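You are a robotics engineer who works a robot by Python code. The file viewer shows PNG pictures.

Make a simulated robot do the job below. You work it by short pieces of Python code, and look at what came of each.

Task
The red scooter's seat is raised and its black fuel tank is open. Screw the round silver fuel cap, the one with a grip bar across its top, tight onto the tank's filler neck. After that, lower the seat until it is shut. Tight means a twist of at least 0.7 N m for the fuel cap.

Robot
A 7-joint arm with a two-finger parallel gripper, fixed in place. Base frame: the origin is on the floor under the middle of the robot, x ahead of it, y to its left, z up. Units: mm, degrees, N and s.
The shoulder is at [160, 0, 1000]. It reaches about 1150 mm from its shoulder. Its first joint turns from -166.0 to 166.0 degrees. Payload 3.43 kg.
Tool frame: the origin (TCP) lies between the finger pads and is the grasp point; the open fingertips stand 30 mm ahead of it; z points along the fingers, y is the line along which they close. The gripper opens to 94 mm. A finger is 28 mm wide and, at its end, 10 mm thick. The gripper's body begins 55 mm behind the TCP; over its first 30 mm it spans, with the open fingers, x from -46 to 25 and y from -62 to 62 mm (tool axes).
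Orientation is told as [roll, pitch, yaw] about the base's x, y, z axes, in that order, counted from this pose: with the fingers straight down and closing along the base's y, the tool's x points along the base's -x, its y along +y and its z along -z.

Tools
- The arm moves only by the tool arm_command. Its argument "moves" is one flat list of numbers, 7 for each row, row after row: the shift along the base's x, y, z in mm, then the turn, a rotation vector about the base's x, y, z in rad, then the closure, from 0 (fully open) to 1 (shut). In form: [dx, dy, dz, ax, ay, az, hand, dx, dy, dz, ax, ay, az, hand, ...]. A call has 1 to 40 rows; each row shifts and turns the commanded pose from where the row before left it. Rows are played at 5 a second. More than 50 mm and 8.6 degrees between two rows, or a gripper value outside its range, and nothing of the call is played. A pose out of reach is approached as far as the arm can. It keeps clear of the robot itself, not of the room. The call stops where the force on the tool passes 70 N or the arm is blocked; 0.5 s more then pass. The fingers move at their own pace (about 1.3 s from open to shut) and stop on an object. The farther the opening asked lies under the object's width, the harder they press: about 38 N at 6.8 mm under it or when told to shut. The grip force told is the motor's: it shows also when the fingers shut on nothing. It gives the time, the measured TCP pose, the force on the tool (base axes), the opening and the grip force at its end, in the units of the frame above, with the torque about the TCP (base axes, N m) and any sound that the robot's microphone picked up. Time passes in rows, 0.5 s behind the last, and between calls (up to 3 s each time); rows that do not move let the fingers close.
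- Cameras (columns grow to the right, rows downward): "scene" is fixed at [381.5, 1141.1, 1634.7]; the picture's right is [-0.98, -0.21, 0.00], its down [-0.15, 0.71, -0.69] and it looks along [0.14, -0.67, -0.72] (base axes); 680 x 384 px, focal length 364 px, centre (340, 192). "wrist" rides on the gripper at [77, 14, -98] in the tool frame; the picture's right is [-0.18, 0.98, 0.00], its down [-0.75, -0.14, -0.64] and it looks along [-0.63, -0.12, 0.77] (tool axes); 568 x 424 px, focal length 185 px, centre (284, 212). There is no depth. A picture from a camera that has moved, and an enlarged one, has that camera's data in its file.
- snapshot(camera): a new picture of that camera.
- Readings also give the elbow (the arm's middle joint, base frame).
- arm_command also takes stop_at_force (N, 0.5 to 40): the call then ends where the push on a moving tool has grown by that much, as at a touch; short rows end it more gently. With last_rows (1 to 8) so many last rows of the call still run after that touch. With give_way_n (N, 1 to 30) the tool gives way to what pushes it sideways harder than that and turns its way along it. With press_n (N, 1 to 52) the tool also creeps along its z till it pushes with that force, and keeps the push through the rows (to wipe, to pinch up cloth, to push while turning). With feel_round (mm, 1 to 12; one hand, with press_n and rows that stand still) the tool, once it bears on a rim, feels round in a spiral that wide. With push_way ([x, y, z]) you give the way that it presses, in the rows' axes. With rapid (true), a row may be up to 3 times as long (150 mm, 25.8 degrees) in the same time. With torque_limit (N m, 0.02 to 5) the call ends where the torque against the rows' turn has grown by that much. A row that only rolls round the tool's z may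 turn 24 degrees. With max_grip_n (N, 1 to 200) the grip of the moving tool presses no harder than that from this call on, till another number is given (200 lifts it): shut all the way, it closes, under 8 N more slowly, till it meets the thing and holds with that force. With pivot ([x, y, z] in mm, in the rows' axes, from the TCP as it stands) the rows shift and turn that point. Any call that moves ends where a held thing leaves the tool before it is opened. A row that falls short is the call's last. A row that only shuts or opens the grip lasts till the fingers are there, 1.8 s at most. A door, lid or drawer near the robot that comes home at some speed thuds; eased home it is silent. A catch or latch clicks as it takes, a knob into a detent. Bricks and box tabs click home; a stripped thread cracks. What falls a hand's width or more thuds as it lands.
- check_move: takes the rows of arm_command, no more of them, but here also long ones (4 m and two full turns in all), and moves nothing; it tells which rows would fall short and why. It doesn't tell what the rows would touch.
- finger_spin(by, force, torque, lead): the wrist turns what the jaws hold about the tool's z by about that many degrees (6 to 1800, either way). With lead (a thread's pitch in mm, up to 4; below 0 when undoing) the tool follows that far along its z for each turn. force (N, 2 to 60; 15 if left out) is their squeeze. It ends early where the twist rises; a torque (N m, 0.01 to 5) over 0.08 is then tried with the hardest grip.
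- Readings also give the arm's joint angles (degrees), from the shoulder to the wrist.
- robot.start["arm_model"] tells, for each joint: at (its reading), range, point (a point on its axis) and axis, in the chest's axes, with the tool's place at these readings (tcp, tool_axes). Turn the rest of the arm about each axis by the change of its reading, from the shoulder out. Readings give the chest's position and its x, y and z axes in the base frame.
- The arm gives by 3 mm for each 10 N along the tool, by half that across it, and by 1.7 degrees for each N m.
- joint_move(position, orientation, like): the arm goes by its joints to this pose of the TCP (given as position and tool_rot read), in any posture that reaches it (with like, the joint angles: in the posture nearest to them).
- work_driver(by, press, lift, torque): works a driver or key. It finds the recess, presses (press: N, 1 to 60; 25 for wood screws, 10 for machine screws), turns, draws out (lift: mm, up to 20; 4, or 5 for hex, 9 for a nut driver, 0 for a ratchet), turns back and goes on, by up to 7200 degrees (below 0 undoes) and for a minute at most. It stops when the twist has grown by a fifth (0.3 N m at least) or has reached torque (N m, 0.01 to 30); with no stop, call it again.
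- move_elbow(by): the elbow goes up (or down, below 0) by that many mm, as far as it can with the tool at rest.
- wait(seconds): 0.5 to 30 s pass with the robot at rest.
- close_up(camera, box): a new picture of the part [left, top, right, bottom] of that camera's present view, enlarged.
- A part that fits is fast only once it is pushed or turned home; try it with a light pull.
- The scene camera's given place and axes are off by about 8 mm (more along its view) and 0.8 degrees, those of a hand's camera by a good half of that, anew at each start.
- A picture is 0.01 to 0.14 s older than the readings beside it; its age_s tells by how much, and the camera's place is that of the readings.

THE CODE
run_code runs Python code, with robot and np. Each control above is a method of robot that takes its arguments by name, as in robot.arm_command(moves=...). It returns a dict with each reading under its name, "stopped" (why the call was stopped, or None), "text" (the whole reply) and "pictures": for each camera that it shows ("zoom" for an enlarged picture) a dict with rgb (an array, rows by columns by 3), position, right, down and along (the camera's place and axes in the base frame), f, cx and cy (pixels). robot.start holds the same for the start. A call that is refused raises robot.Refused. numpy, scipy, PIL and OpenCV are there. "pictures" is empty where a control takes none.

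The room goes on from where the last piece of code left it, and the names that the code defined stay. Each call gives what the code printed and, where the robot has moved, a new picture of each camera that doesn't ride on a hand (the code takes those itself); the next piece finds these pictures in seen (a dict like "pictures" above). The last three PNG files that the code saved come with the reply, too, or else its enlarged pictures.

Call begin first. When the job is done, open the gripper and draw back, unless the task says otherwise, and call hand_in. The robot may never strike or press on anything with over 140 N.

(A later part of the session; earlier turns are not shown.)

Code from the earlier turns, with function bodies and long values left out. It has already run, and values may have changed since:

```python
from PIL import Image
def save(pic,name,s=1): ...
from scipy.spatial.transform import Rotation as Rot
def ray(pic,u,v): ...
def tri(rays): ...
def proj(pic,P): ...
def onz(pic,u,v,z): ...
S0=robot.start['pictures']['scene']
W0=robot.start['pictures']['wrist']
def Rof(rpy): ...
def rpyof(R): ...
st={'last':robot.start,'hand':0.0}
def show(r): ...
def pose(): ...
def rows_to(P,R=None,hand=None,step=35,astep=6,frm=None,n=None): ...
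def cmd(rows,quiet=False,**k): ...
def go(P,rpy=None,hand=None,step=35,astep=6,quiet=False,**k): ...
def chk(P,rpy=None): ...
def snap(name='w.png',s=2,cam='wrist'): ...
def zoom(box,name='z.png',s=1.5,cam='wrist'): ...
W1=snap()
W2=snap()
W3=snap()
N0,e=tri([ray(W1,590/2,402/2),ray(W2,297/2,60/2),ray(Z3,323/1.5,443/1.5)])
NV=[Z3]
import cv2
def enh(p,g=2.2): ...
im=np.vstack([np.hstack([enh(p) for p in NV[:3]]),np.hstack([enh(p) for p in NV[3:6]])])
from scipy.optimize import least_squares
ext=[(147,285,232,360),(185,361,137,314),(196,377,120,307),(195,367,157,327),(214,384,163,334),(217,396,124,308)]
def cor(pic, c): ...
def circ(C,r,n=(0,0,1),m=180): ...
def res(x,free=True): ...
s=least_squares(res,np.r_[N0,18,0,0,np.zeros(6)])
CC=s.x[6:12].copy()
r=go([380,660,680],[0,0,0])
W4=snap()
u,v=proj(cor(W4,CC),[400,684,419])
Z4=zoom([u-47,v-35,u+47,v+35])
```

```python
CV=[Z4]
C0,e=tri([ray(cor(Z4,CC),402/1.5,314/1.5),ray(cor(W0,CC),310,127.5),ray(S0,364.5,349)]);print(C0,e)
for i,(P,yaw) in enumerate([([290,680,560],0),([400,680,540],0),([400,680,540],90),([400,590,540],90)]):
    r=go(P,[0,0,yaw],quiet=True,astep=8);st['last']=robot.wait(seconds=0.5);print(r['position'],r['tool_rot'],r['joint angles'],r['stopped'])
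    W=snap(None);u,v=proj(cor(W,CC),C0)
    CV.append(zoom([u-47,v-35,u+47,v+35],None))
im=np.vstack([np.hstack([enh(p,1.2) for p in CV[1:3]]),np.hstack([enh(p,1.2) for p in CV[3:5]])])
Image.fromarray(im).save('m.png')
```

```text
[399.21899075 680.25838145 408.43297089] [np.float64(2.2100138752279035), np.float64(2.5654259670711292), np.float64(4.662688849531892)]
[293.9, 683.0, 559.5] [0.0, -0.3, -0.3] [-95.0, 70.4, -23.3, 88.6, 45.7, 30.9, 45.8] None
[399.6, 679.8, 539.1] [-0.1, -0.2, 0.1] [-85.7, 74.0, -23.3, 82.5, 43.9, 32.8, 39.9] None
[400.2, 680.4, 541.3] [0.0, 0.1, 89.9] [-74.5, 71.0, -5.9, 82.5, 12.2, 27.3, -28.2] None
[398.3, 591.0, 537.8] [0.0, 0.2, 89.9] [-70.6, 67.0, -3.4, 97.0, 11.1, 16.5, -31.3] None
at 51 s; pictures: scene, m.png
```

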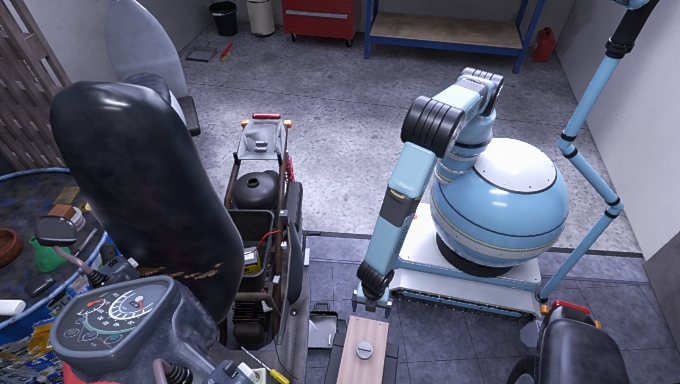

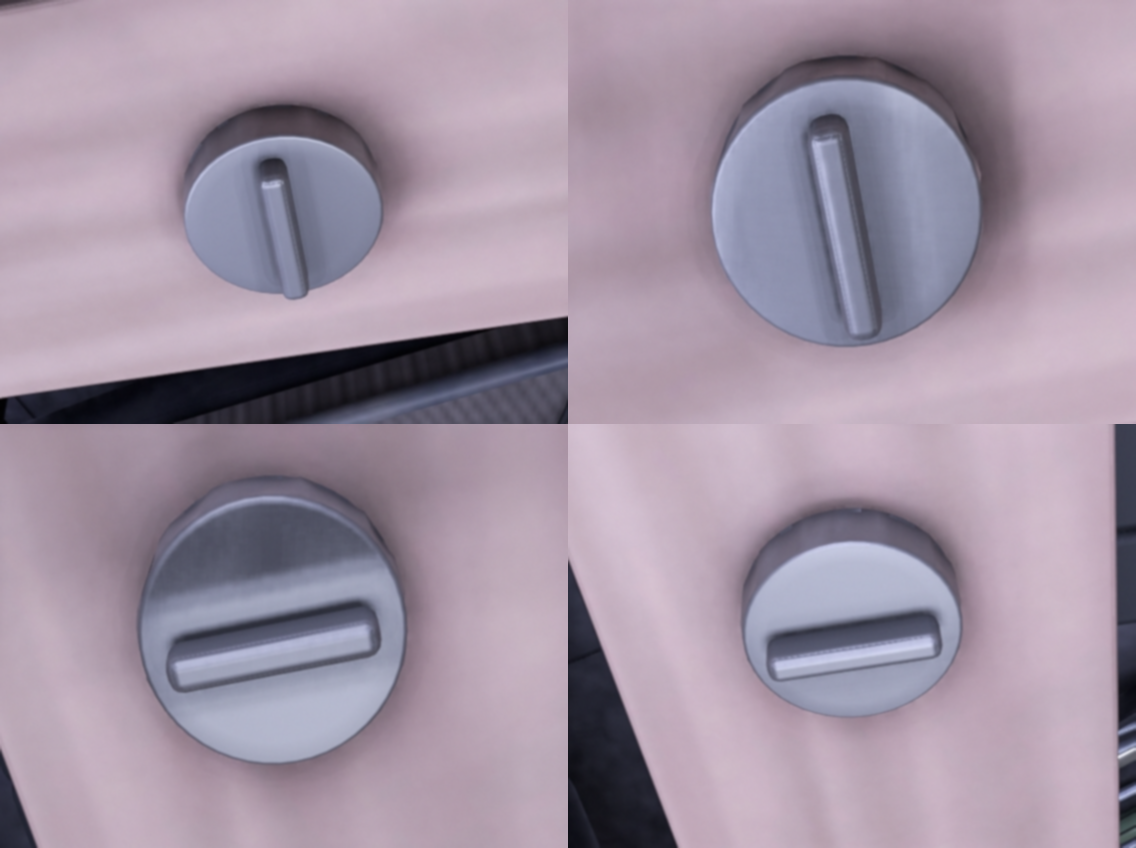

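```python
cext=[(270/1.5,535/1.5,175/1.5,453/1.5),(184,383,135,295),(712-568,982-568,77,348),(140,407,494-424,765-424),(744-568,963-568,540-424,718-424)]
ctop=[156/1.5,104,55,476-424,507-424] # nearest bottom edge row
bar=[((388/1.5,228/1.5),(417/1.5,433/1.5)),((273,181),(297,297)),((826-568,137),(864-568,335)),((173,676-424),(378,642-424)),((771-568,672-424),(940-568,646-424))]
def res2(x):
    out=list(res(x[:12]))
    for p,e,t,b in zip(CV,cext,ctop,bar):
        q=cor(p,x[6:12]);u,v=proj(q,circ(x[12:15],x[15]))
        du,dv=(u.min()+u.max()-e[0]-e[1])/2,(v.min()+v.max()-e[2]-e[3])/2
        out+=[du/3,dv/3,(np.ptp(u)-e[1]+e[0])/1.2,(np.ptp(v)-e[3]+e[2])/1.2]
        u2,v2=proj(q,circ(x[12:15]-[0,0,x[16]],x[15]))
        out+=[(v2.min()-dv-t)/2]
        for sg,uv in zip((-1,1),b):
            P=x[12:15]+[sg*x[17]*np.cos(x[18]),sg*x[17]*np.sin(x[18]),x[19]]
            if p is CV[3] or p is CV[4]: P=x[12:15]+[-sg*x[17]*np.cos(x[18]),-sg*x[17]*np.sin(x[18]),x[19]]
            u3,v3=proj(q,P);out+=[(u3-du-uv[0])/3,(v3-dv-uv[1])/3]
    return np.array(out)
s2=least_squares(res2,np.r_[s.x,C0,28,18,22,0,10]);print(s2.x.round(3));print(s2.fun.round(1))
print(np.sqrt(np.diag(np.linalg.inv(s2.jac.T@s2.jac))).round(3))
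CC=s2.x[6:12].copy();NECK=s2.x[:3].copy();CAP=s2.x[12:15].copy()
```

```text
[ 9.26381e+02  2.25372e+02  6.42032e+02  1.90110e+01  1.70000e-02
  4.00000e-03 -8.30000e-01 -5.40700e+00 -1.51400e+00  5.03000e-01
 -2.98000e-01  1.32000e-01  4.00303e+02  6.79333e+02  4.04514e+02
  2.79610e+01  1.59900e+01  2.07450e+01 -5.00000e-03  1.03100e+01]
[ 0.4 -0.2 -0.2 -0.   0.3  0.1 -0.5  0.2  0.2 -1.  -0.5 -0.3 -0.3  0.6
 -0.3  0.  -0.5 -0.2  1.6 -0.  -0.2 -0.2 -0.4  0.3 -0.4  1.8 -0.   0.6
 -0.3 -1.8 -0.5  1.4 -0.9  0.4 -0.6 -0.3  0.7  1.7  0.1  0.6 -0.1  0.3
  0.6 -0.2 -0.3 -0.6 -0.9  0.1 -0.   0.1 -0.3  0.3  0.5 -0.1 -0.2 -1.
  1.   0.6 -0.6  0.1  0.4  1.4 -0.8  1.3 -1.1 -0.7  0.2  0.3 -0.7 -1.1
 -1.6  0.7  1.3 -1.  -0.4  0.5 -0.1 -0.4  0.4]
[0.279 0.283 2.719 0.155 0.012 0.012 0.909 1.253 1.746 0.163 0.194 0.199
 0.428 0.369 2.415 0.158 0.616 0.256 0.012 0.494]
at 51 s; pictures: none, as the robot has not moved
```

```python
r=go([400.3,679.3,520],[0,0,0],astep=8)
Fo=zoom([190,130,430,310],'z0.png')
r=cmd([[0,0,0,0,0,0,0.4]]*3)
Fm=zoom([190,130,430,310],'z1.png')
r=cmd([[0,0,0,0,0,0,1]]*3)
Fc=zoom([190,130,430,310],'z2.png')
```

```text
{'t': 53.5, 'position': [403.6, 677.0, 521.1], 'tool_rot': [-0.1, 0.0, 0.0], 'wrist_force': [0.0, -0.2, -0.3], 'moment': [-0.01, 0.0, 0.01], 'finger_gap': 94.1, 'finger_force': 0.1, 'joint angles': [-86.0, 76.1, -24.2, 81.3, 46.8, 33.1, 37.9], 'elbow': [212.2, 491.3, 1082.7], 'stopped': None}
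  > joints allow a turn about the tool's z of: [140.0, -280.0]
{'t': 54.9, 'position': [403.8, 676.8, 521.3], 'tool_rot': [0.3, -0.1, 0.3], 'wrist_force': [0.0, -0.6, -0.1], 'moment': [0.03, 0.0, 0.02], 'finger_gap': 55.8, 'finger_force': 0.1, 'joint angles': [-85.9, 75.9, -24.0, 81.6, 47.0, 32.4, 37.5], 'elbow': [215.7, 488.7, 1085.2], 'stopped': None}
  > mean force: [-0.14, 0.02, -0.22]
  > joints allow a turn about the tool's z of: [140.0, -280.0]
{'t': 56.5, 'position': [402.9, 678.4, 521.0], 'tool_rot': [0.2, -0.1, 0.3], 'wrist_force': [-0.4, -0.6, 0.1], 'moment': [0.01, 0.0, -0.01], 'finger_gap': 0.0, 'finger_force': 27.1, 'joint angles': [-85.8, 75.9, -24.0, 81.5, 46.9, 32.5, 37.5], 'elbow': [215.1, 490.2, 1082.7], 'stopped': None}
  > mean force: [0.06, -0.01, -0.22]
  > joints allow a turn about the tool's z of: [140.0, -280.0]
at 57 s; pictures: scene, z0.png, z1.png, z2.png
```

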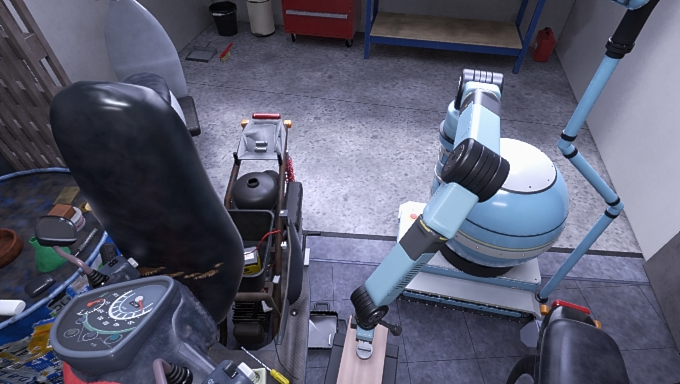

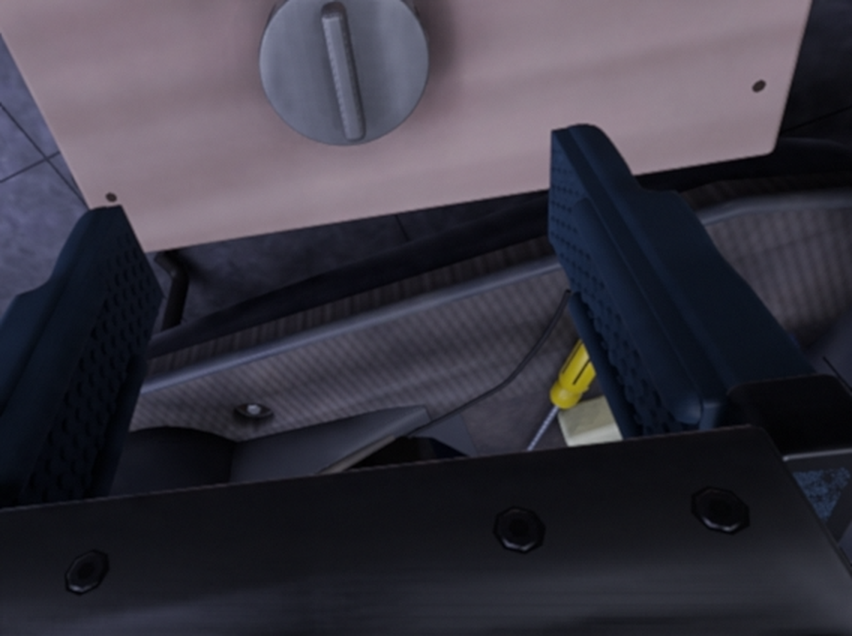

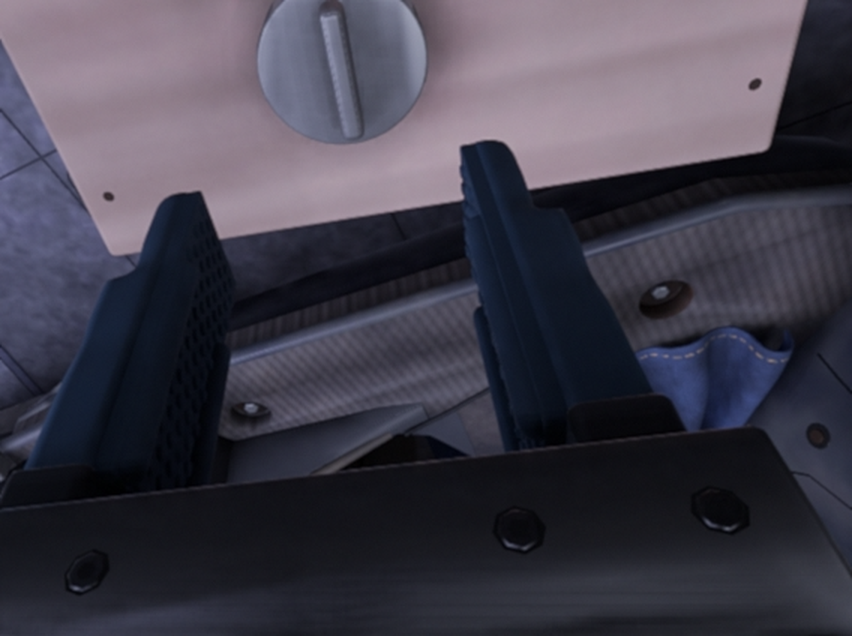

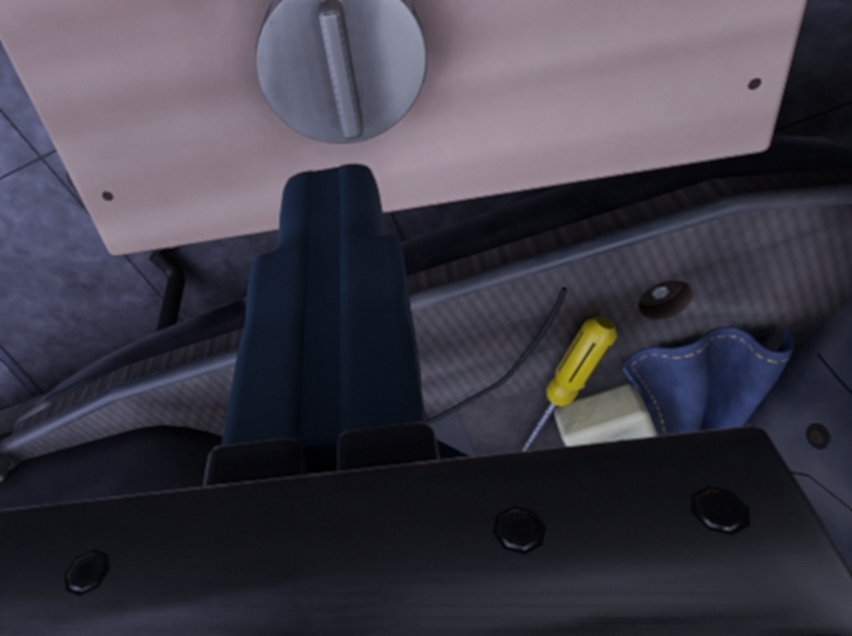

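```python
p,Rc=pose()
print(Rc.T@(Fc['position']-p),[ (Rc.T@Fc[k]).round(4) for k in ['right','down','along']])
r=robot.start;p=np.array(r['position']);Rc=Rof(r['tool_rot']);print(Rc.T@(W0['position']-p),[ (Rc.T@W0[k]).round(4) for k in ['right','down','along']])
al=np.array([-77,-14,94.]);al/=np.linalg.norm(al);rt=np.array([-14,77,0.]);rt/=np.linalg.norm(rt);dn=np.cross(al,rt);print(al,rt,dn)
def intool(pic):
    q=dict(pic);q['position']=np.array([77,14,-98.]);q['right']=rt;q['down']=dn;q['along']=al;return q
q=cor(intool(Fo),CC)
for P in [(14,47,30),(-14,47,30),(14,-47,30),(-14,-47,30)]: print(P,np.array(proj(q,P))*1.5)
r=cmd([[0,0,0,0,0,0,0.1]]*3,True)
r=go([400.3,679.3,462],[0,0,0],step=20)
F1=zoom([220,130,360,235],'z0.png')
```

```text
[ 76.34925179  15.24857078 -99.5807855 ] [array([-1.853e-01,  9.828e-01, -7.000e-04]), array([-0.7533, -0.1425, -0.6422]), array([-0.6312, -0.1184,  0.7666])]
[ 76.60236946  15.83401731 -97.53384484] [array([-1.862e-01,  9.825e-01,  7.000e-04]), array([-0.7549, -0.1425, -0.6403]), array([-0.629 , -0.1198,  0.7682])]
[-0.62952128 -0.11445841  0.76850649] [-0.17888544  0.98386991  0.        ] [-0.75611042 -0.13747462 -0.63984199]
(14, 47, 30) [551.39363012 134.5689271 ]
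(-14, 47, 30) [548.64195102 242.98682704]
(14, -47, 30) [124.57524556 205.08898539]
(-14, -47, 30) [167.23037407 298.6964983 ]
{'t': 59.5, 'position': [399.6, 678.2, 462.7], 'tool_rot': [0.1, -0.1, -0.3], 'wrist_force': [0.0, 0.3, 0.4], 'moment': [0.02, 0.02, 0.0], 'finger_gap': 84.2, 'finger_force': 0.2, 'joint angles': [-84.8, 81.8, -22.4, 76.6, 47.2, 30.9, 38.9], 'elbow': [224.9, 495.5, 1031.8], 'stopped': None}
  > joints allow a turn about the tool's z of: [140.0, -280.0]
at 60 s; pictures: scene, z0.png
```

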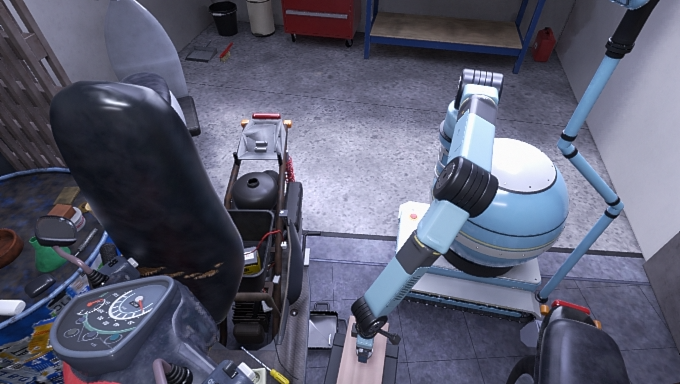

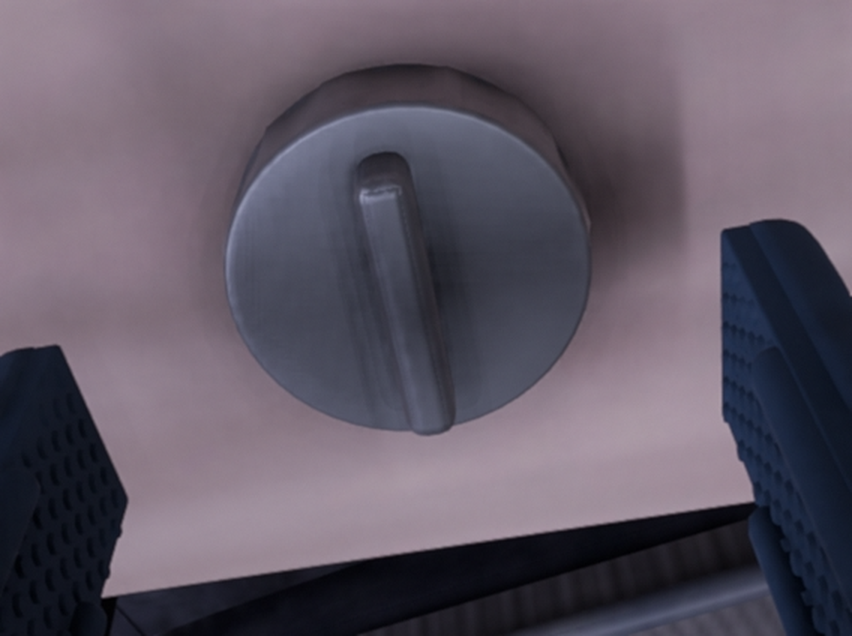

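```python
rt=np.array([-0.1857,0.9826,0]);al=np.array([-0.630,-0.1191,0.7674]);al/=np.linalg.norm(al);dn=np.cross(al,rt)
def fitdisc(q,e,r,x0):
    def f(x):
        u,v=proj(q,circ(x,r));return np.array([u.min(),u.max(),v.min(),v.max()])-e
    s=least_squares(f,x0);return s.x.round(2),s.fun.round(1)
e=np.array([225,592,102,431])/1.5
print(fitdisc(cor(intool(F1),CC),e,28,[0,0,58]))
print(fitdisc(cor(F1,CC),e,28,CAP))
q=cor(intool(F1),CC)
for P,uv in [((14,42.1,30),(722,230)),((-14,42.1,30),(723,420)),((14,-42.1,30),(59,345)),((-14,-42.1,30),(128,498))]: print(P,np.array(proj(q,P))*1.5,uv,onz(q,uv[0]/1.5,uv[1]/1.5,30))
```

```text
(array([-0.44,  0.59, 57.88]), array([ 0.1, -0.1, -0.1,  0.2]))
(array([400.92, 679.27, 404.53]), array([ 0.1, -0.1, -0.1,  0.1]))
(14, 42.1, 30) [724.70070852 233.26522638] (722, 230) [14.50056669 41.77504103 30.        ]
(-14, 42.1, 30) [725.58358889 417.96973744] (723, 420) [-14.27932079  41.74457323  30.        ]
(14, -42.1, 30) [ 69.92649041 345.63166209] (59, 345) [ 14.36231255 -43.47476963  30.        ]
(-14, -42.1, 30) [140.35521415 506.72819637] (128, 498) [-12.0777229  -43.32707953  30.        ]
at 60 s; pictures: none, as the robot has not moved
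```

```python
r=cmd([[0.7,1,-15,0,0,0,0.15],[0,0,-15,0,0,0,0.15]]+[[0,0,-2.75,0,0,0,0.15]]*4,stop_at_force=4)
F2=zoom([220,140,360,245],'z0.png')
```

```text
{'t': 62.3, 'position': [398.6, 678.6, 422.0], 'tool_rot': [0.0, -0.1, -0.3], 'wrist_force': [-1.9, -0.5, 2.0], 'moment': [-0.01, -0.02, 0.0], 'finger_gap': 80.0, 'finger_force': 0.3, 'joint angles': [-84.1, 86.1, -21.8, 72.4, 47.0, 30.5, 40.0], 'elbow': [225.0, 496.2, 993.0], 'stopped': "stopped in row 6: the force on the tool changed by as much as was asked; the commanded pose now lies on the row's line, as far along as the tool got"}
  > joints allow a turn about the tool's z of: [140.0, -280.0]
  > stopped in row 6: the force on the tool changed by as much as was asked; the commanded pose now lies on the row's line, as far along as the tool got
at 62 s; pictures: scene, z0.png
```

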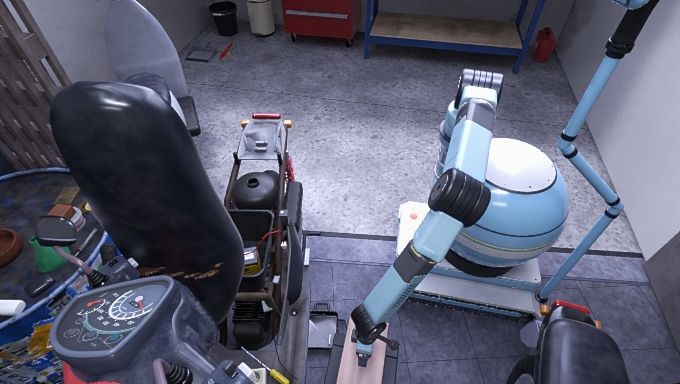

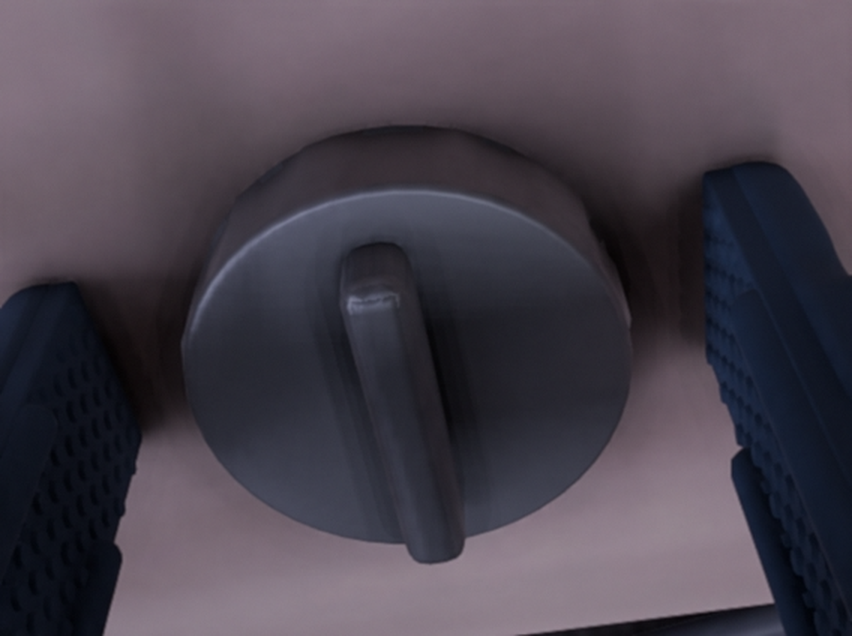

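```python
e=np.array([185,632,187,545])/1.5
q=cor(intool(F2),CC)
c,f=fitdisc(q,e,28,[0,0,18]);print(c,f)
for h in (12,14,16):
    u,v=proj(q,circ(c+[0,0,h],28));print(h,v.min()*1.5,u.min()*1.5,u.max()*1.5)
for P,uv in [((14,40,30),(703,174)),((-14,40,30),(707,360)),((14,-40,30),(75,282)),((-14,-40,30),(142,434))]: print(P,np.array(proj(q,P))*1.5,uv,onz(q,uv[0]/1.5,uv[1]/1.5,30))
```

```text
[-1.85 -0.11 17.6 ] [ 0.4 -0.4 -0.4  0.5]
12 139.81438513319625 198.50762926005143 616.5599241935333
14 132.67652162848265 200.51156983372599 614.2632578590851
16 125.70065599090454 202.4747156068139 612.0133785638227
(14, 40, 30) [707.16188302 175.67508115] (703, 174) [14.32197324 39.50068889 30.        ]
(-14, 40, 30) [710.02995891 359.72867334] (707, 360) [-13.96674813  39.58487706  30.        ]
(14, -40, 30) [ 85.12987587 282.42259443] (75, 282) [ 14.31187968 -41.28253811  30.        ]
(-14, -40, 30) [154.05104685 444.05102264] (142, 434) [-11.85181125 -41.11346331  30.        ]
at 62 s; pictures: none, as the robot has not moved
```

```python
r=cmd([[0,0,2,0,0,0,0.15],[2,0.3,0,0,0,0,0.2],[0,0,0,0,0,0,0.3],[0,0,0,0,0,0,0.3]])
F2=zoom([220,140,360,245],'z0.png')
```

```text
{'t': 63.3, 'position': [403.2, 678.8, 424.1], 'tool_rot': [0.0, -0.4, -0.2], 'wrist_force': [-0.6, 0.5, 0.7], 'moment': [0.01, 0.02, -0.04], 'finger_gap': 65.9, 'finger_force': 0.0, 'joint angles': [-84.1, 85.9, -22.1, 72.5, 46.9, 30.3, 40.1], 'elbow': [229.7, 495.9, 995.5], 'stopped': None}
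  > mean force: [0.13, -0.2, -0.1]
  > joints allow a turn about the tool's z of: [140.0, -280.0]
at 63 s; pictures: scene, z0.png
```

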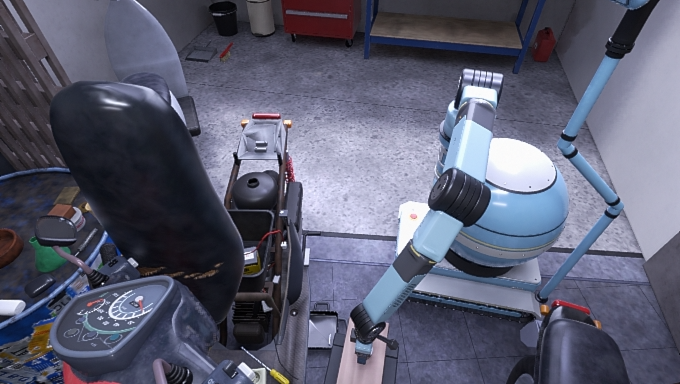

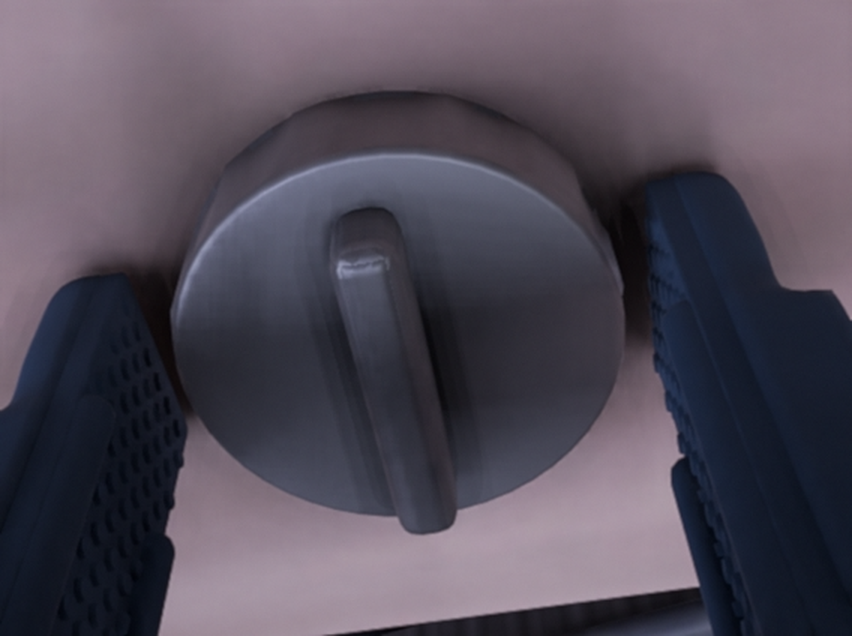

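```python
e=np.array([172,625,151,517])/1.5
q=cor(intool(F2),CC)
c,f=fitdisc(q,e,28,[0,0,18]);print(c,f)
dx=float(np.clip(-(c[0]-0.4),-2,2))
r=cmd([[dx*0.7,0,0,0,0,0,0.3],[0,0,0,0,0,0,0.36],[0,0,0,0,0,0,0.42],[0,0,0,0,0,0,0.6],[0,0,0,0,0,0,1],[0,0,0,0,0,0,1]])
F3=zoom([220,140,360,245],'z0.png')
r=cmd([[0,0,5,0,0,0,1],[0,0,10,0,0,0,1],[0,0,20,0,0,0,1],[0,0,25,0,0,0,1],[0,0,0,0,0,0,1],[0,0,0,0,0,0,1]])
F4=zoom([220,140,360,245],'z1.png')
```

```text
[ 2.   -0.64 19.16] [ 1.2 -1.2 -1.3  1.6]
{'t': 64.8, 'position': [402.6, 678.0, 424.5], 'tool_rot': [0.0, -0.4, -0.2], 'wrist_force': [-0.4, -0.8, -0.1], 'moment': [0.0, 0.01, 0.01], 'finger_gap': 54.7, 'finger_force': 37.2, 'joint angles': [-84.1, 86.0, -22.0, 72.4, 46.9, 30.3, 40.1], 'elbow': [228.9, 495.6, 995.2], 'stopped': None}
  > mean force: [0.09, -0.12, -0.03]
  > joints allow a turn about the tool's z of: [140.0, -280.0]
{'t': 66.1, 'position': [401.7, 678.2, 483.2], 'tool_rot': [0.1, -0.3, -0.3], 'wrist_force': [0.4, -0.2, -0.2], 'moment': [-0.02, 0.0, 0.0], 'finger_gap': 54.7, 'finger_force': 36.8, 'joint angles': [-84.8, 79.4, -22.3, 78.5, 45.6, 30.9, 39.6], 'elbow': [220.7, 492.3, 1051.6], 'stopped': None}
  > mean force: [-0.37, 0.08, 0.14]
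  > joints allow a turn about the tool's z of: [140.0, -280.0]
at 66 s; pictures: scene, z0.png, z1.png
```

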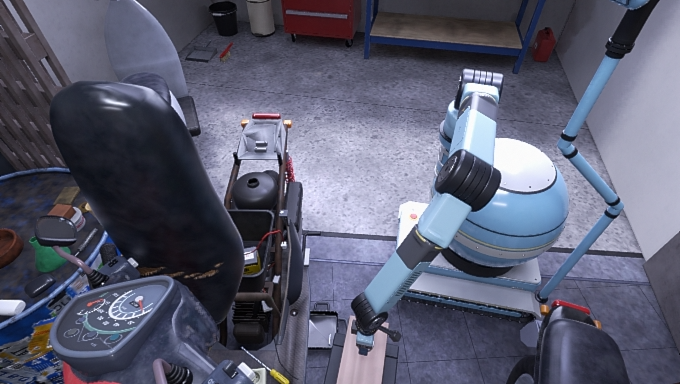

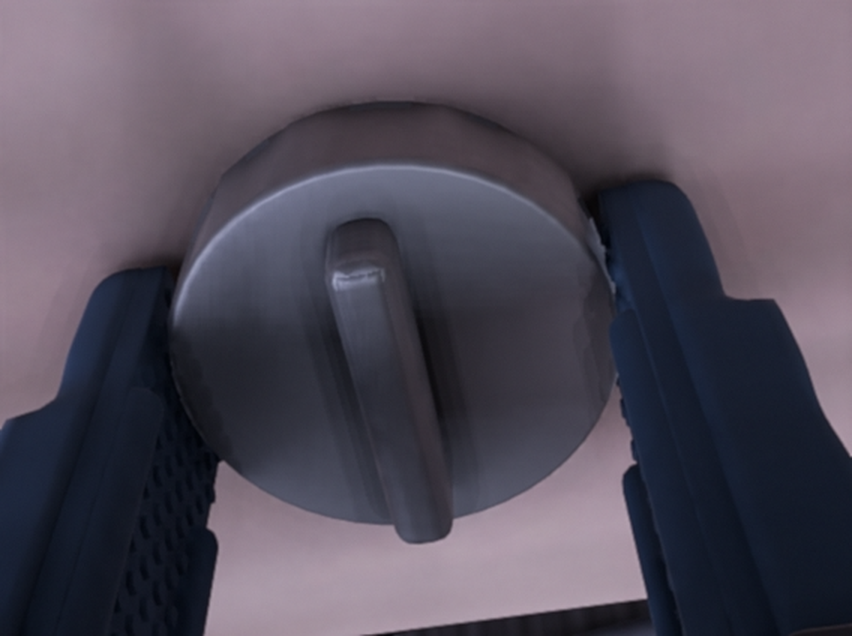

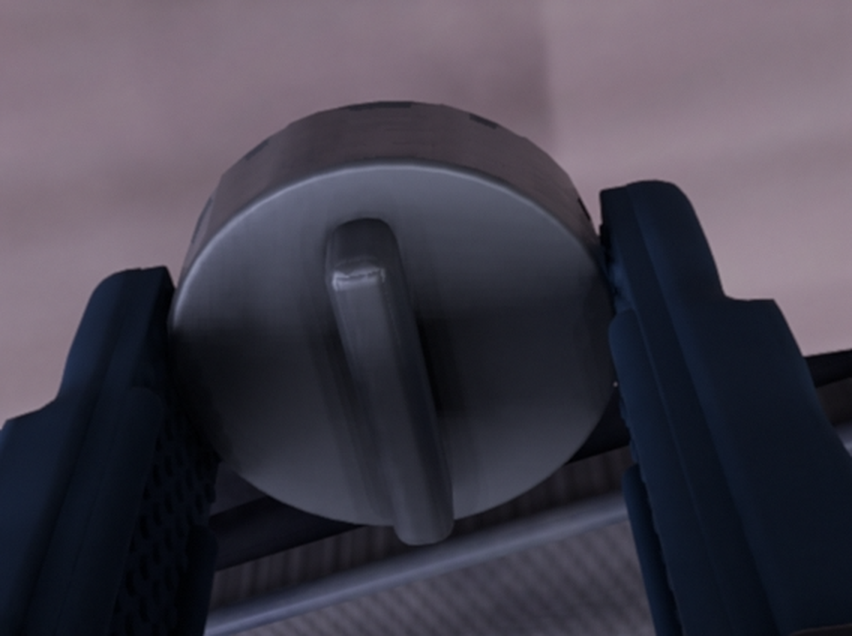

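```python
e=np.array([169,621,161,526])/1.5
c,f=fitdisc(cor(intool(F4),CC),e,28,[0,0,18]);print(c,f);CAPT=c
r=go([400,600,850],[0,0,0],quiet=True);print(r['position'],r['stopped'],r['finger_gap'])
r=go([620,330,950],[0,0,0],quiet=True);print(r['position'],r['stopped'],r['finger_gap'])
r=go([926.4,225.4,850],[0,0,0],quiet=True);print(r['position'],r['stopped'],r['finger_gap'])
r=go([926.4,225.4,790],[0,0,0],step=20)
W5=snap()
G1=zoom([220,110,360,215],'z0.png')
```

```text
[ 1.22 -1.23 18.4 ] [ 0.8 -0.8 -0.9  1.1]
[397.9, 600.4, 847.6] None 54.7
[619.8, 329.5, 948.9] None 54.7
[926.9, 228.3, 851.9] None 54.7
{'t': 75.7, 'position': [928.3, 224.6, 790.3], 'tool_rot': [0.0, -0.1, -0.3], 'wrist_force': [-0.6, -0.9, -1.3], 'moment': [0.0, 0.0, -0.01], 'finger_gap': 54.7, 'finger_force': 37.5, 'joint angles': [-35.0, 60.1, -34.0, 75.0, 35.8, 55.4, -5.5], 'elbow': [544.1, 238.6, 1219.2], 'stopped': None}
  > joints allow a turn about the tool's z of: [190.0, -220.0]
at 76 s; pictures: scene, w.png, z0.png
```

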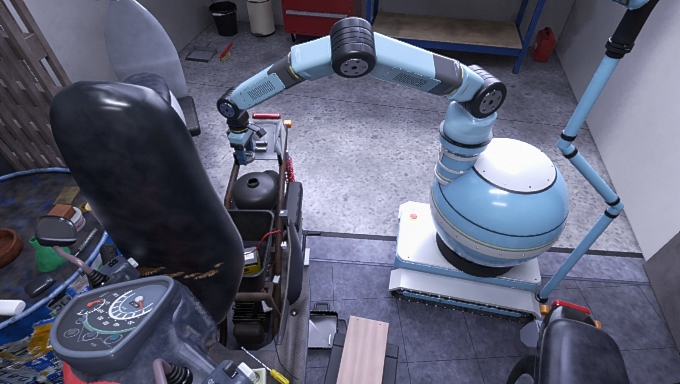

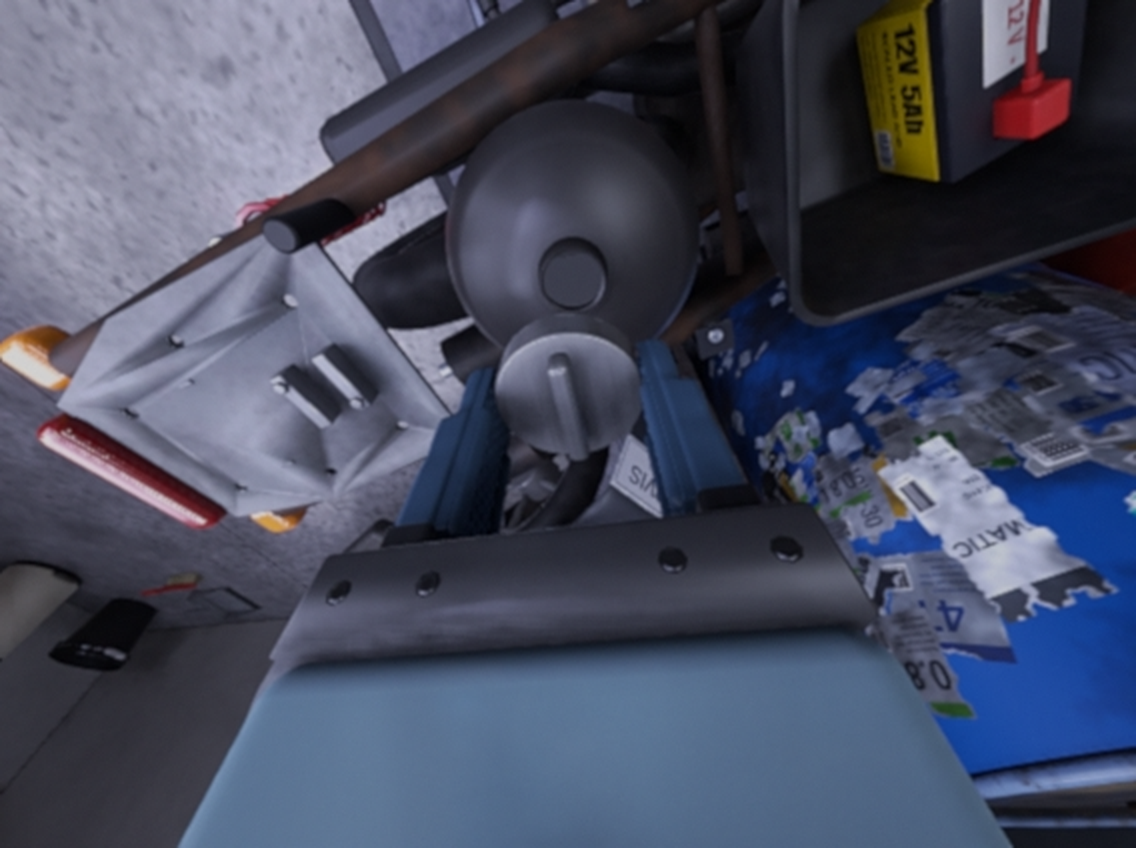

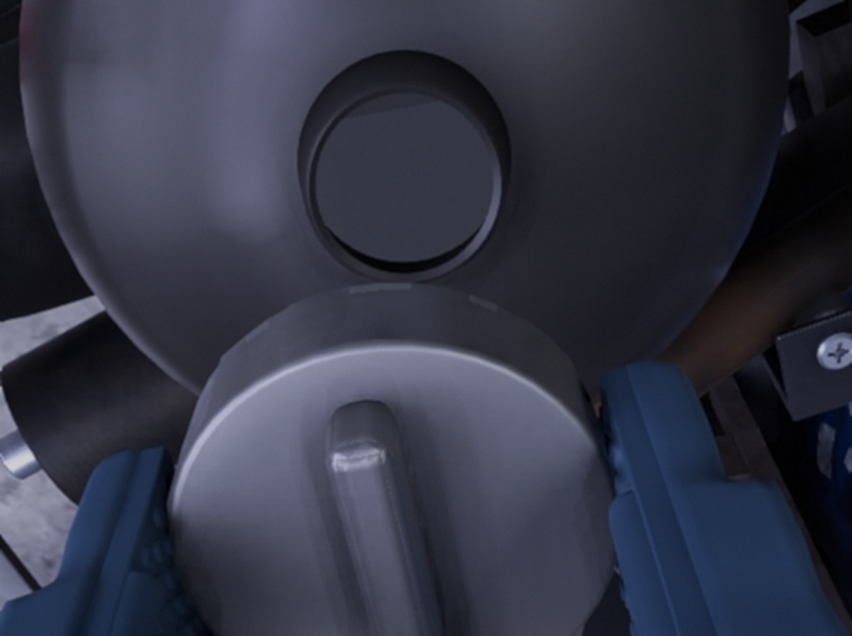

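```python
print('post',tri([ray(cor(W3,CC),330/2,298/2),ray(cor(W5,CC),281/2,236/2)]))
print('box corner',tri([ray(cor(W3,CC),752/2,358/2),ray(cor(W5,CC),815/2,320/2)]))
print('latch',tri([ray(cor(W3,CC),315/2,403/2),ray(cor(W5,CC),279/2,386/2)]))
e=np.array([316,494,93,273])/1.5
print(fitdisc(cor(intool(G1),CC),e,19.0,[0,0,140]),fitdisc(cor(G1,CC),e,19.0,NECK))
r=go([926.4,225.4,790],[0,0,150],astep=8)
st['last']=robot.wait(seconds=0.5)
G2=zoom([240,105,334,175],'z0.png')
```

```text
post (array([862.5675066 ,  84.28260762, 677.25509504]), [np.float64(0.940327038267497), np.float64(0.9403270382675183)])
box corner (array([990.55265652, 391.46909926, 632.29510297]), [np.float64(0.1728913631674278), np.float64(0.172891363167155)])
latch (array([9.52568867e+02, 5.86191793e-01, 6.58450096e+02]), [np.float64(1.7087590187205561), np.float64(1.7087590187204447)])
(array([  2.28,   1.31, 148.35]), array([ 0.2, -0.2, -0.2,  0.2])) (array([926.41, 225.42, 642.93]), array([ 0.2, -0.2, -0.1,  0.2]))
{'t': 79.9, 'position': [925.9, 223.0, 790.0], 'tool_rot': [0.2, -0.1, 150.1], 'wrist_force': [0.9, -0.6, -0.5], 'moment': [0.02, 0.0, 0.02], 'finger_gap': 54.7, 'finger_force': 37.3, 'joint angles': [-16.2, 55.0, 0.1, 75.3, -0.1, 50.0, -133.7], 'elbow': [575.0, 120.9, 1252.0], 'stopped': None}
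  > joints allow a turn about the tool's z of: [340.0, -70.0]
at 80 s; pictures: scene, z0.png
```

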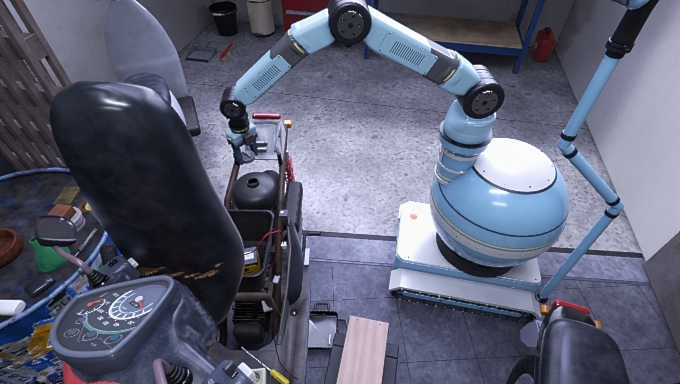

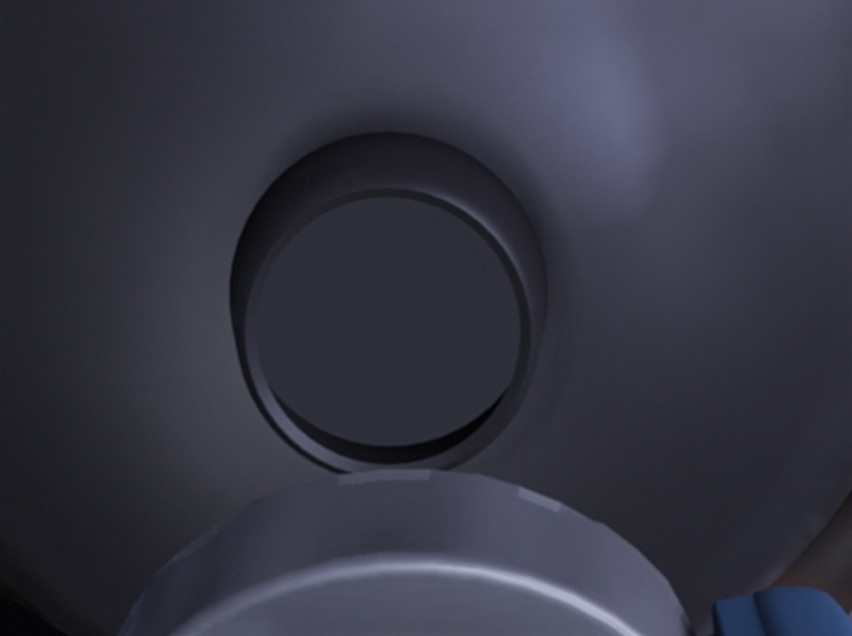

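```python
e=np.array([255,521,197,463])/1.5
print(fitdisc(cor(intool(G2),CC),e,19.0,[0,0,140]),fitdisc(cor(G2,CC),e,19.0,NECK))
def avgpose(n=6):
    ps=[];rs=[]
    for i in range(n):
        r=robot.wait(seconds=0.5);ps.append(r['position']);rs.append(r['tool_rot'])
    print(np.array(ps).std(0).round(2))
    st['last']=r
    return np.mean(ps,0).round(2),np.mean(rs,0).round(2)
print(avgpose(3))
# neck base circle from this and earlier views
def fitbase():
    data=[(G2,(230/1.5,548/1.5,131/1.5)),(G1,(297/1.5,511/1.5,50/1.5)),(NV[1],(254/1.5,572/1.5,141/1.5)),(NV[3],(269/1.5,579/1.5,172/1.5)),(NV[0],(201/1.5,451/1.5,292/1.5))]
    def f(x):
        o=[]
        for p,e in data:
            u,v=proj(cor(p,CC),circ(x[:3],x[3]));o+=[u.min()-e[0],u.max()-e[1],v.min()-e[2]]
        return o
    s=least_squares(f,[926,225,625,24]);print(s.x,s.fun.round(1));return s.x
NB=fitbase()
```

```text
(array([  1.71,  -3.72, 148.66]), array([ 0.6, -0.6, -0.6,  0.7])) (array([926.01, 225.6 , 643.43]), array([ 0.6, -0.6, -0.5,  0.6]))
[0.   0.   0.05]
(array([925.4 , 224.9 , 790.83]), array([  0.2,  -0.3, 150.5]))
[926.22891629 225.43961877 628.96846909  23.86185079] [-0.4 -0.6 -1.5  0.5  0.2 -0.8  0.4 -0.1  0.6 -1.8 -1.3  2.1  1.2  2.
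 -0.7]
at 82 s; pictures: scene
```

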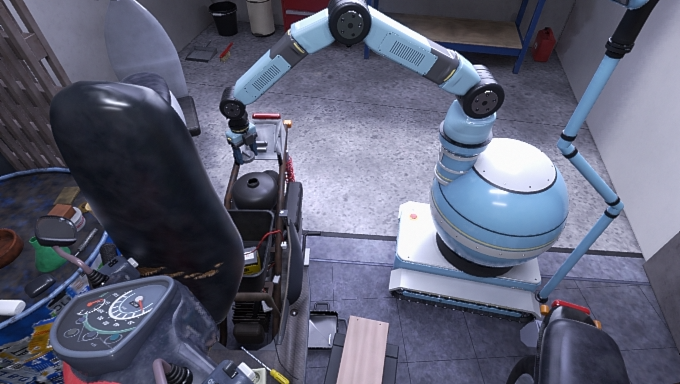

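```python
BT=np.array([rt,dn,al]).T
def tp(pic=None):
    if pic is None: pic=snap(None)
    B=np.array([pic['right'],pic['down'],pic['along']]).T
    R=Rot.from_matrix(B@BT.T).as_matrix()
    return np.array(pic['position'])-R@np.array([77,14,-98.]),R
for g in [G1,G2,F4,NV[1],None]:
    p,R=tp(g);print(p.round(1),rpyof(R).round(2))
rows=rows_to([926.2,225.4,705],Rof([0,0,150]),frm=tp(),step=15)
r=cmd(rows+[[0,0,0,0,0,0,1]]*2)
G3=zoom([220,110,360,215],'z0.png');p,R=tp(G3);print(p.round(1),rpyof(R).round(2))
u,v=proj(seen['scene'],[926,225,660]);zoom([u-45,v-32,u+45,v+32],'z1.png',cam='scene')
```

```text
[928.  224.4 791.1] [-0.12 -0.28 -0.21]
[923.5 223.2 791.9] [  0.16  -0.27 150.56]
[402.  678.  484.3] [ 0.   -0.42 -0.23]
[929.5 235.3 792.2] [0.22 0.06 0.1 ]
[923.7 223.2 792. ] [  0.16  -0.3  150.64]
{'t': 83.9, 'position': [929.1, 225.6, 703.8], 'tool_rot': [-0.2, 0.1, 150.1], 'wrist_force': [0.6, -0.8, -1.8], 'moment': [-0.01, 0.0, 0.01], 'finger_gap': 54.7, 'finger_force': 37.3, 'joint angles': [-16.5, 62.0, -0.1, 73.5, 0.2, 44.3, -133.7], 'elbow': [600.1, 130.3, 1196.3], 'stopped': None}
  > mean force: [-0.02, 0.18, -0.88]
  > joints allow a turn about the tool's z of: [340.0, -70.0]
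[928.4 226.  704.1] [-1.7000e-01  7.0000e-02  1.5007e+02]
at 84 s; pictures: scene, z0.png, z1.png
```

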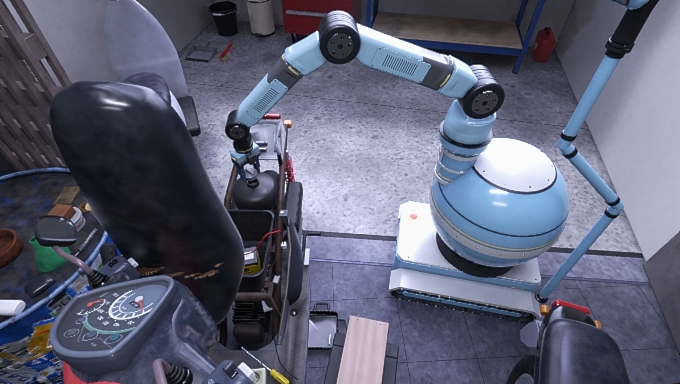

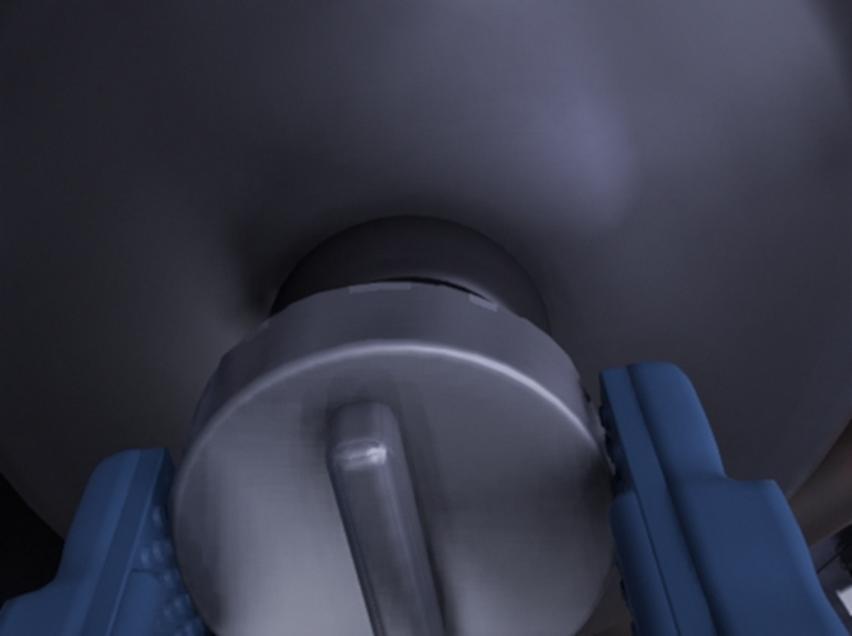

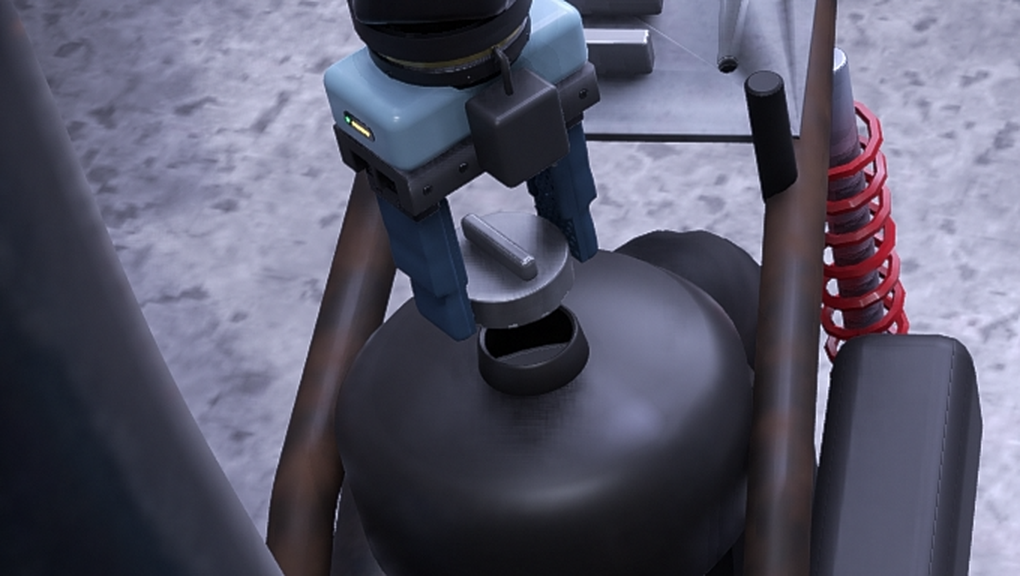

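```python
r=cmd([[-1.5,-0.4,-7,0,0,0,1],[0,0,-7,0,0,0,1],[0,0,-6,0,0,0,1]],stop_at_force=4)
G4=zoom([220,110,360,215],'z0.png');p,R=tp(G4);print(p.round(1),rpyof(R).round(2))
```

```text
{'t': 85.1, 'position': [926.3, 226.6, 683.9], 'tool_rot': [-0.2, 0.1, 150.1], 'wrist_force': [0.1, 0.1, -0.9], 'moment': [0.0, -0.01, -0.03], 'finger_gap': 54.7, 'finger_force': 37.1, 'joint angles': [-16.4, 63.4, 0.0, 73.4, 0.0, 43.0, -133.5], 'elbow': [606.7, 129.7, 1184.9], 'stopped': None}
  > joints allow a turn about the tool's z of: [340.0, -70.0]
[926.  227.  684.7] [-4.0000e-02  5.0000e-02  1.5009e+02]
at 85 s; pictures: scene, z0.png
```

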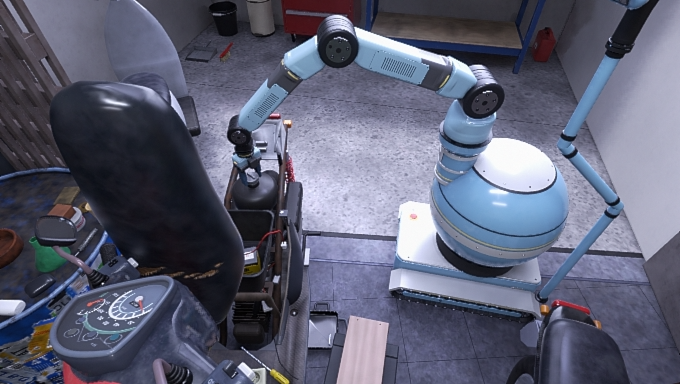

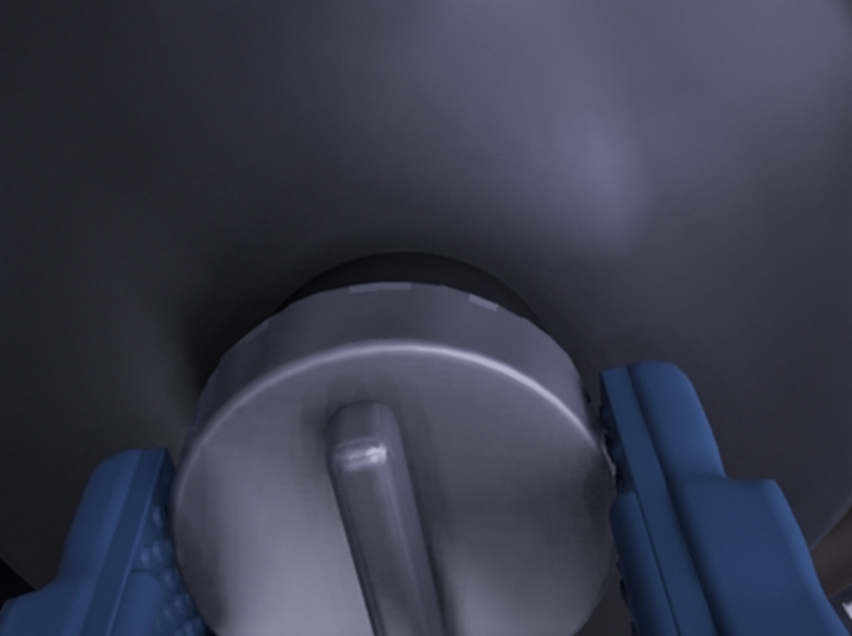

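```python
r=cmd([[0,-1.2,-1,0,0,0,1]]+[[0,0,-1.2,0,0,0,1]]*20,stop_at_force=4)
G5=zoom([220,110,360,215],'z0.png');p,R=tp(G5);print(p.round(1),rpyof(R).round(2))
u,v=proj(seen['scene'],[926,225,660]);zoom([u-45,v-32,u+45,v+32],'z1.png',cam='scene')
```

```text
{'t': 88.0, 'position': [925.8, 224.7, 674.4], 'tool_rot': [-0.2, 0.1, 150.1], 'wrist_force': [-0.4, 0.0, 0.8], 'moment': [-0.01, 0.02, -0.01], 'finger_gap': 54.7, 'finger_force': 36.7, 'joint angles': [-16.2, 64.1, 0.2, 73.3, -0.3, 42.4, -133.4], 'elbow': [608.5, 131.3, 1182.2], 'stopped': "stopped in row 12: the force on the tool changed by as much as was asked; the commanded pose now lies on the row's line, as far along as the tool got"}
  > joints allow a turn about the tool's z of: [340.0, -70.0]
  > stopped in row 12: the force on the tool changed by as much as was asked; the commanded pose now lies on the row's line, as far along as the tool got
[924.8 224.9 675.9] [-9.0000e-02 -1.0000e-02  1.5013e+02]
at 88 s; pictures: scene, z0.png, z1.png
```

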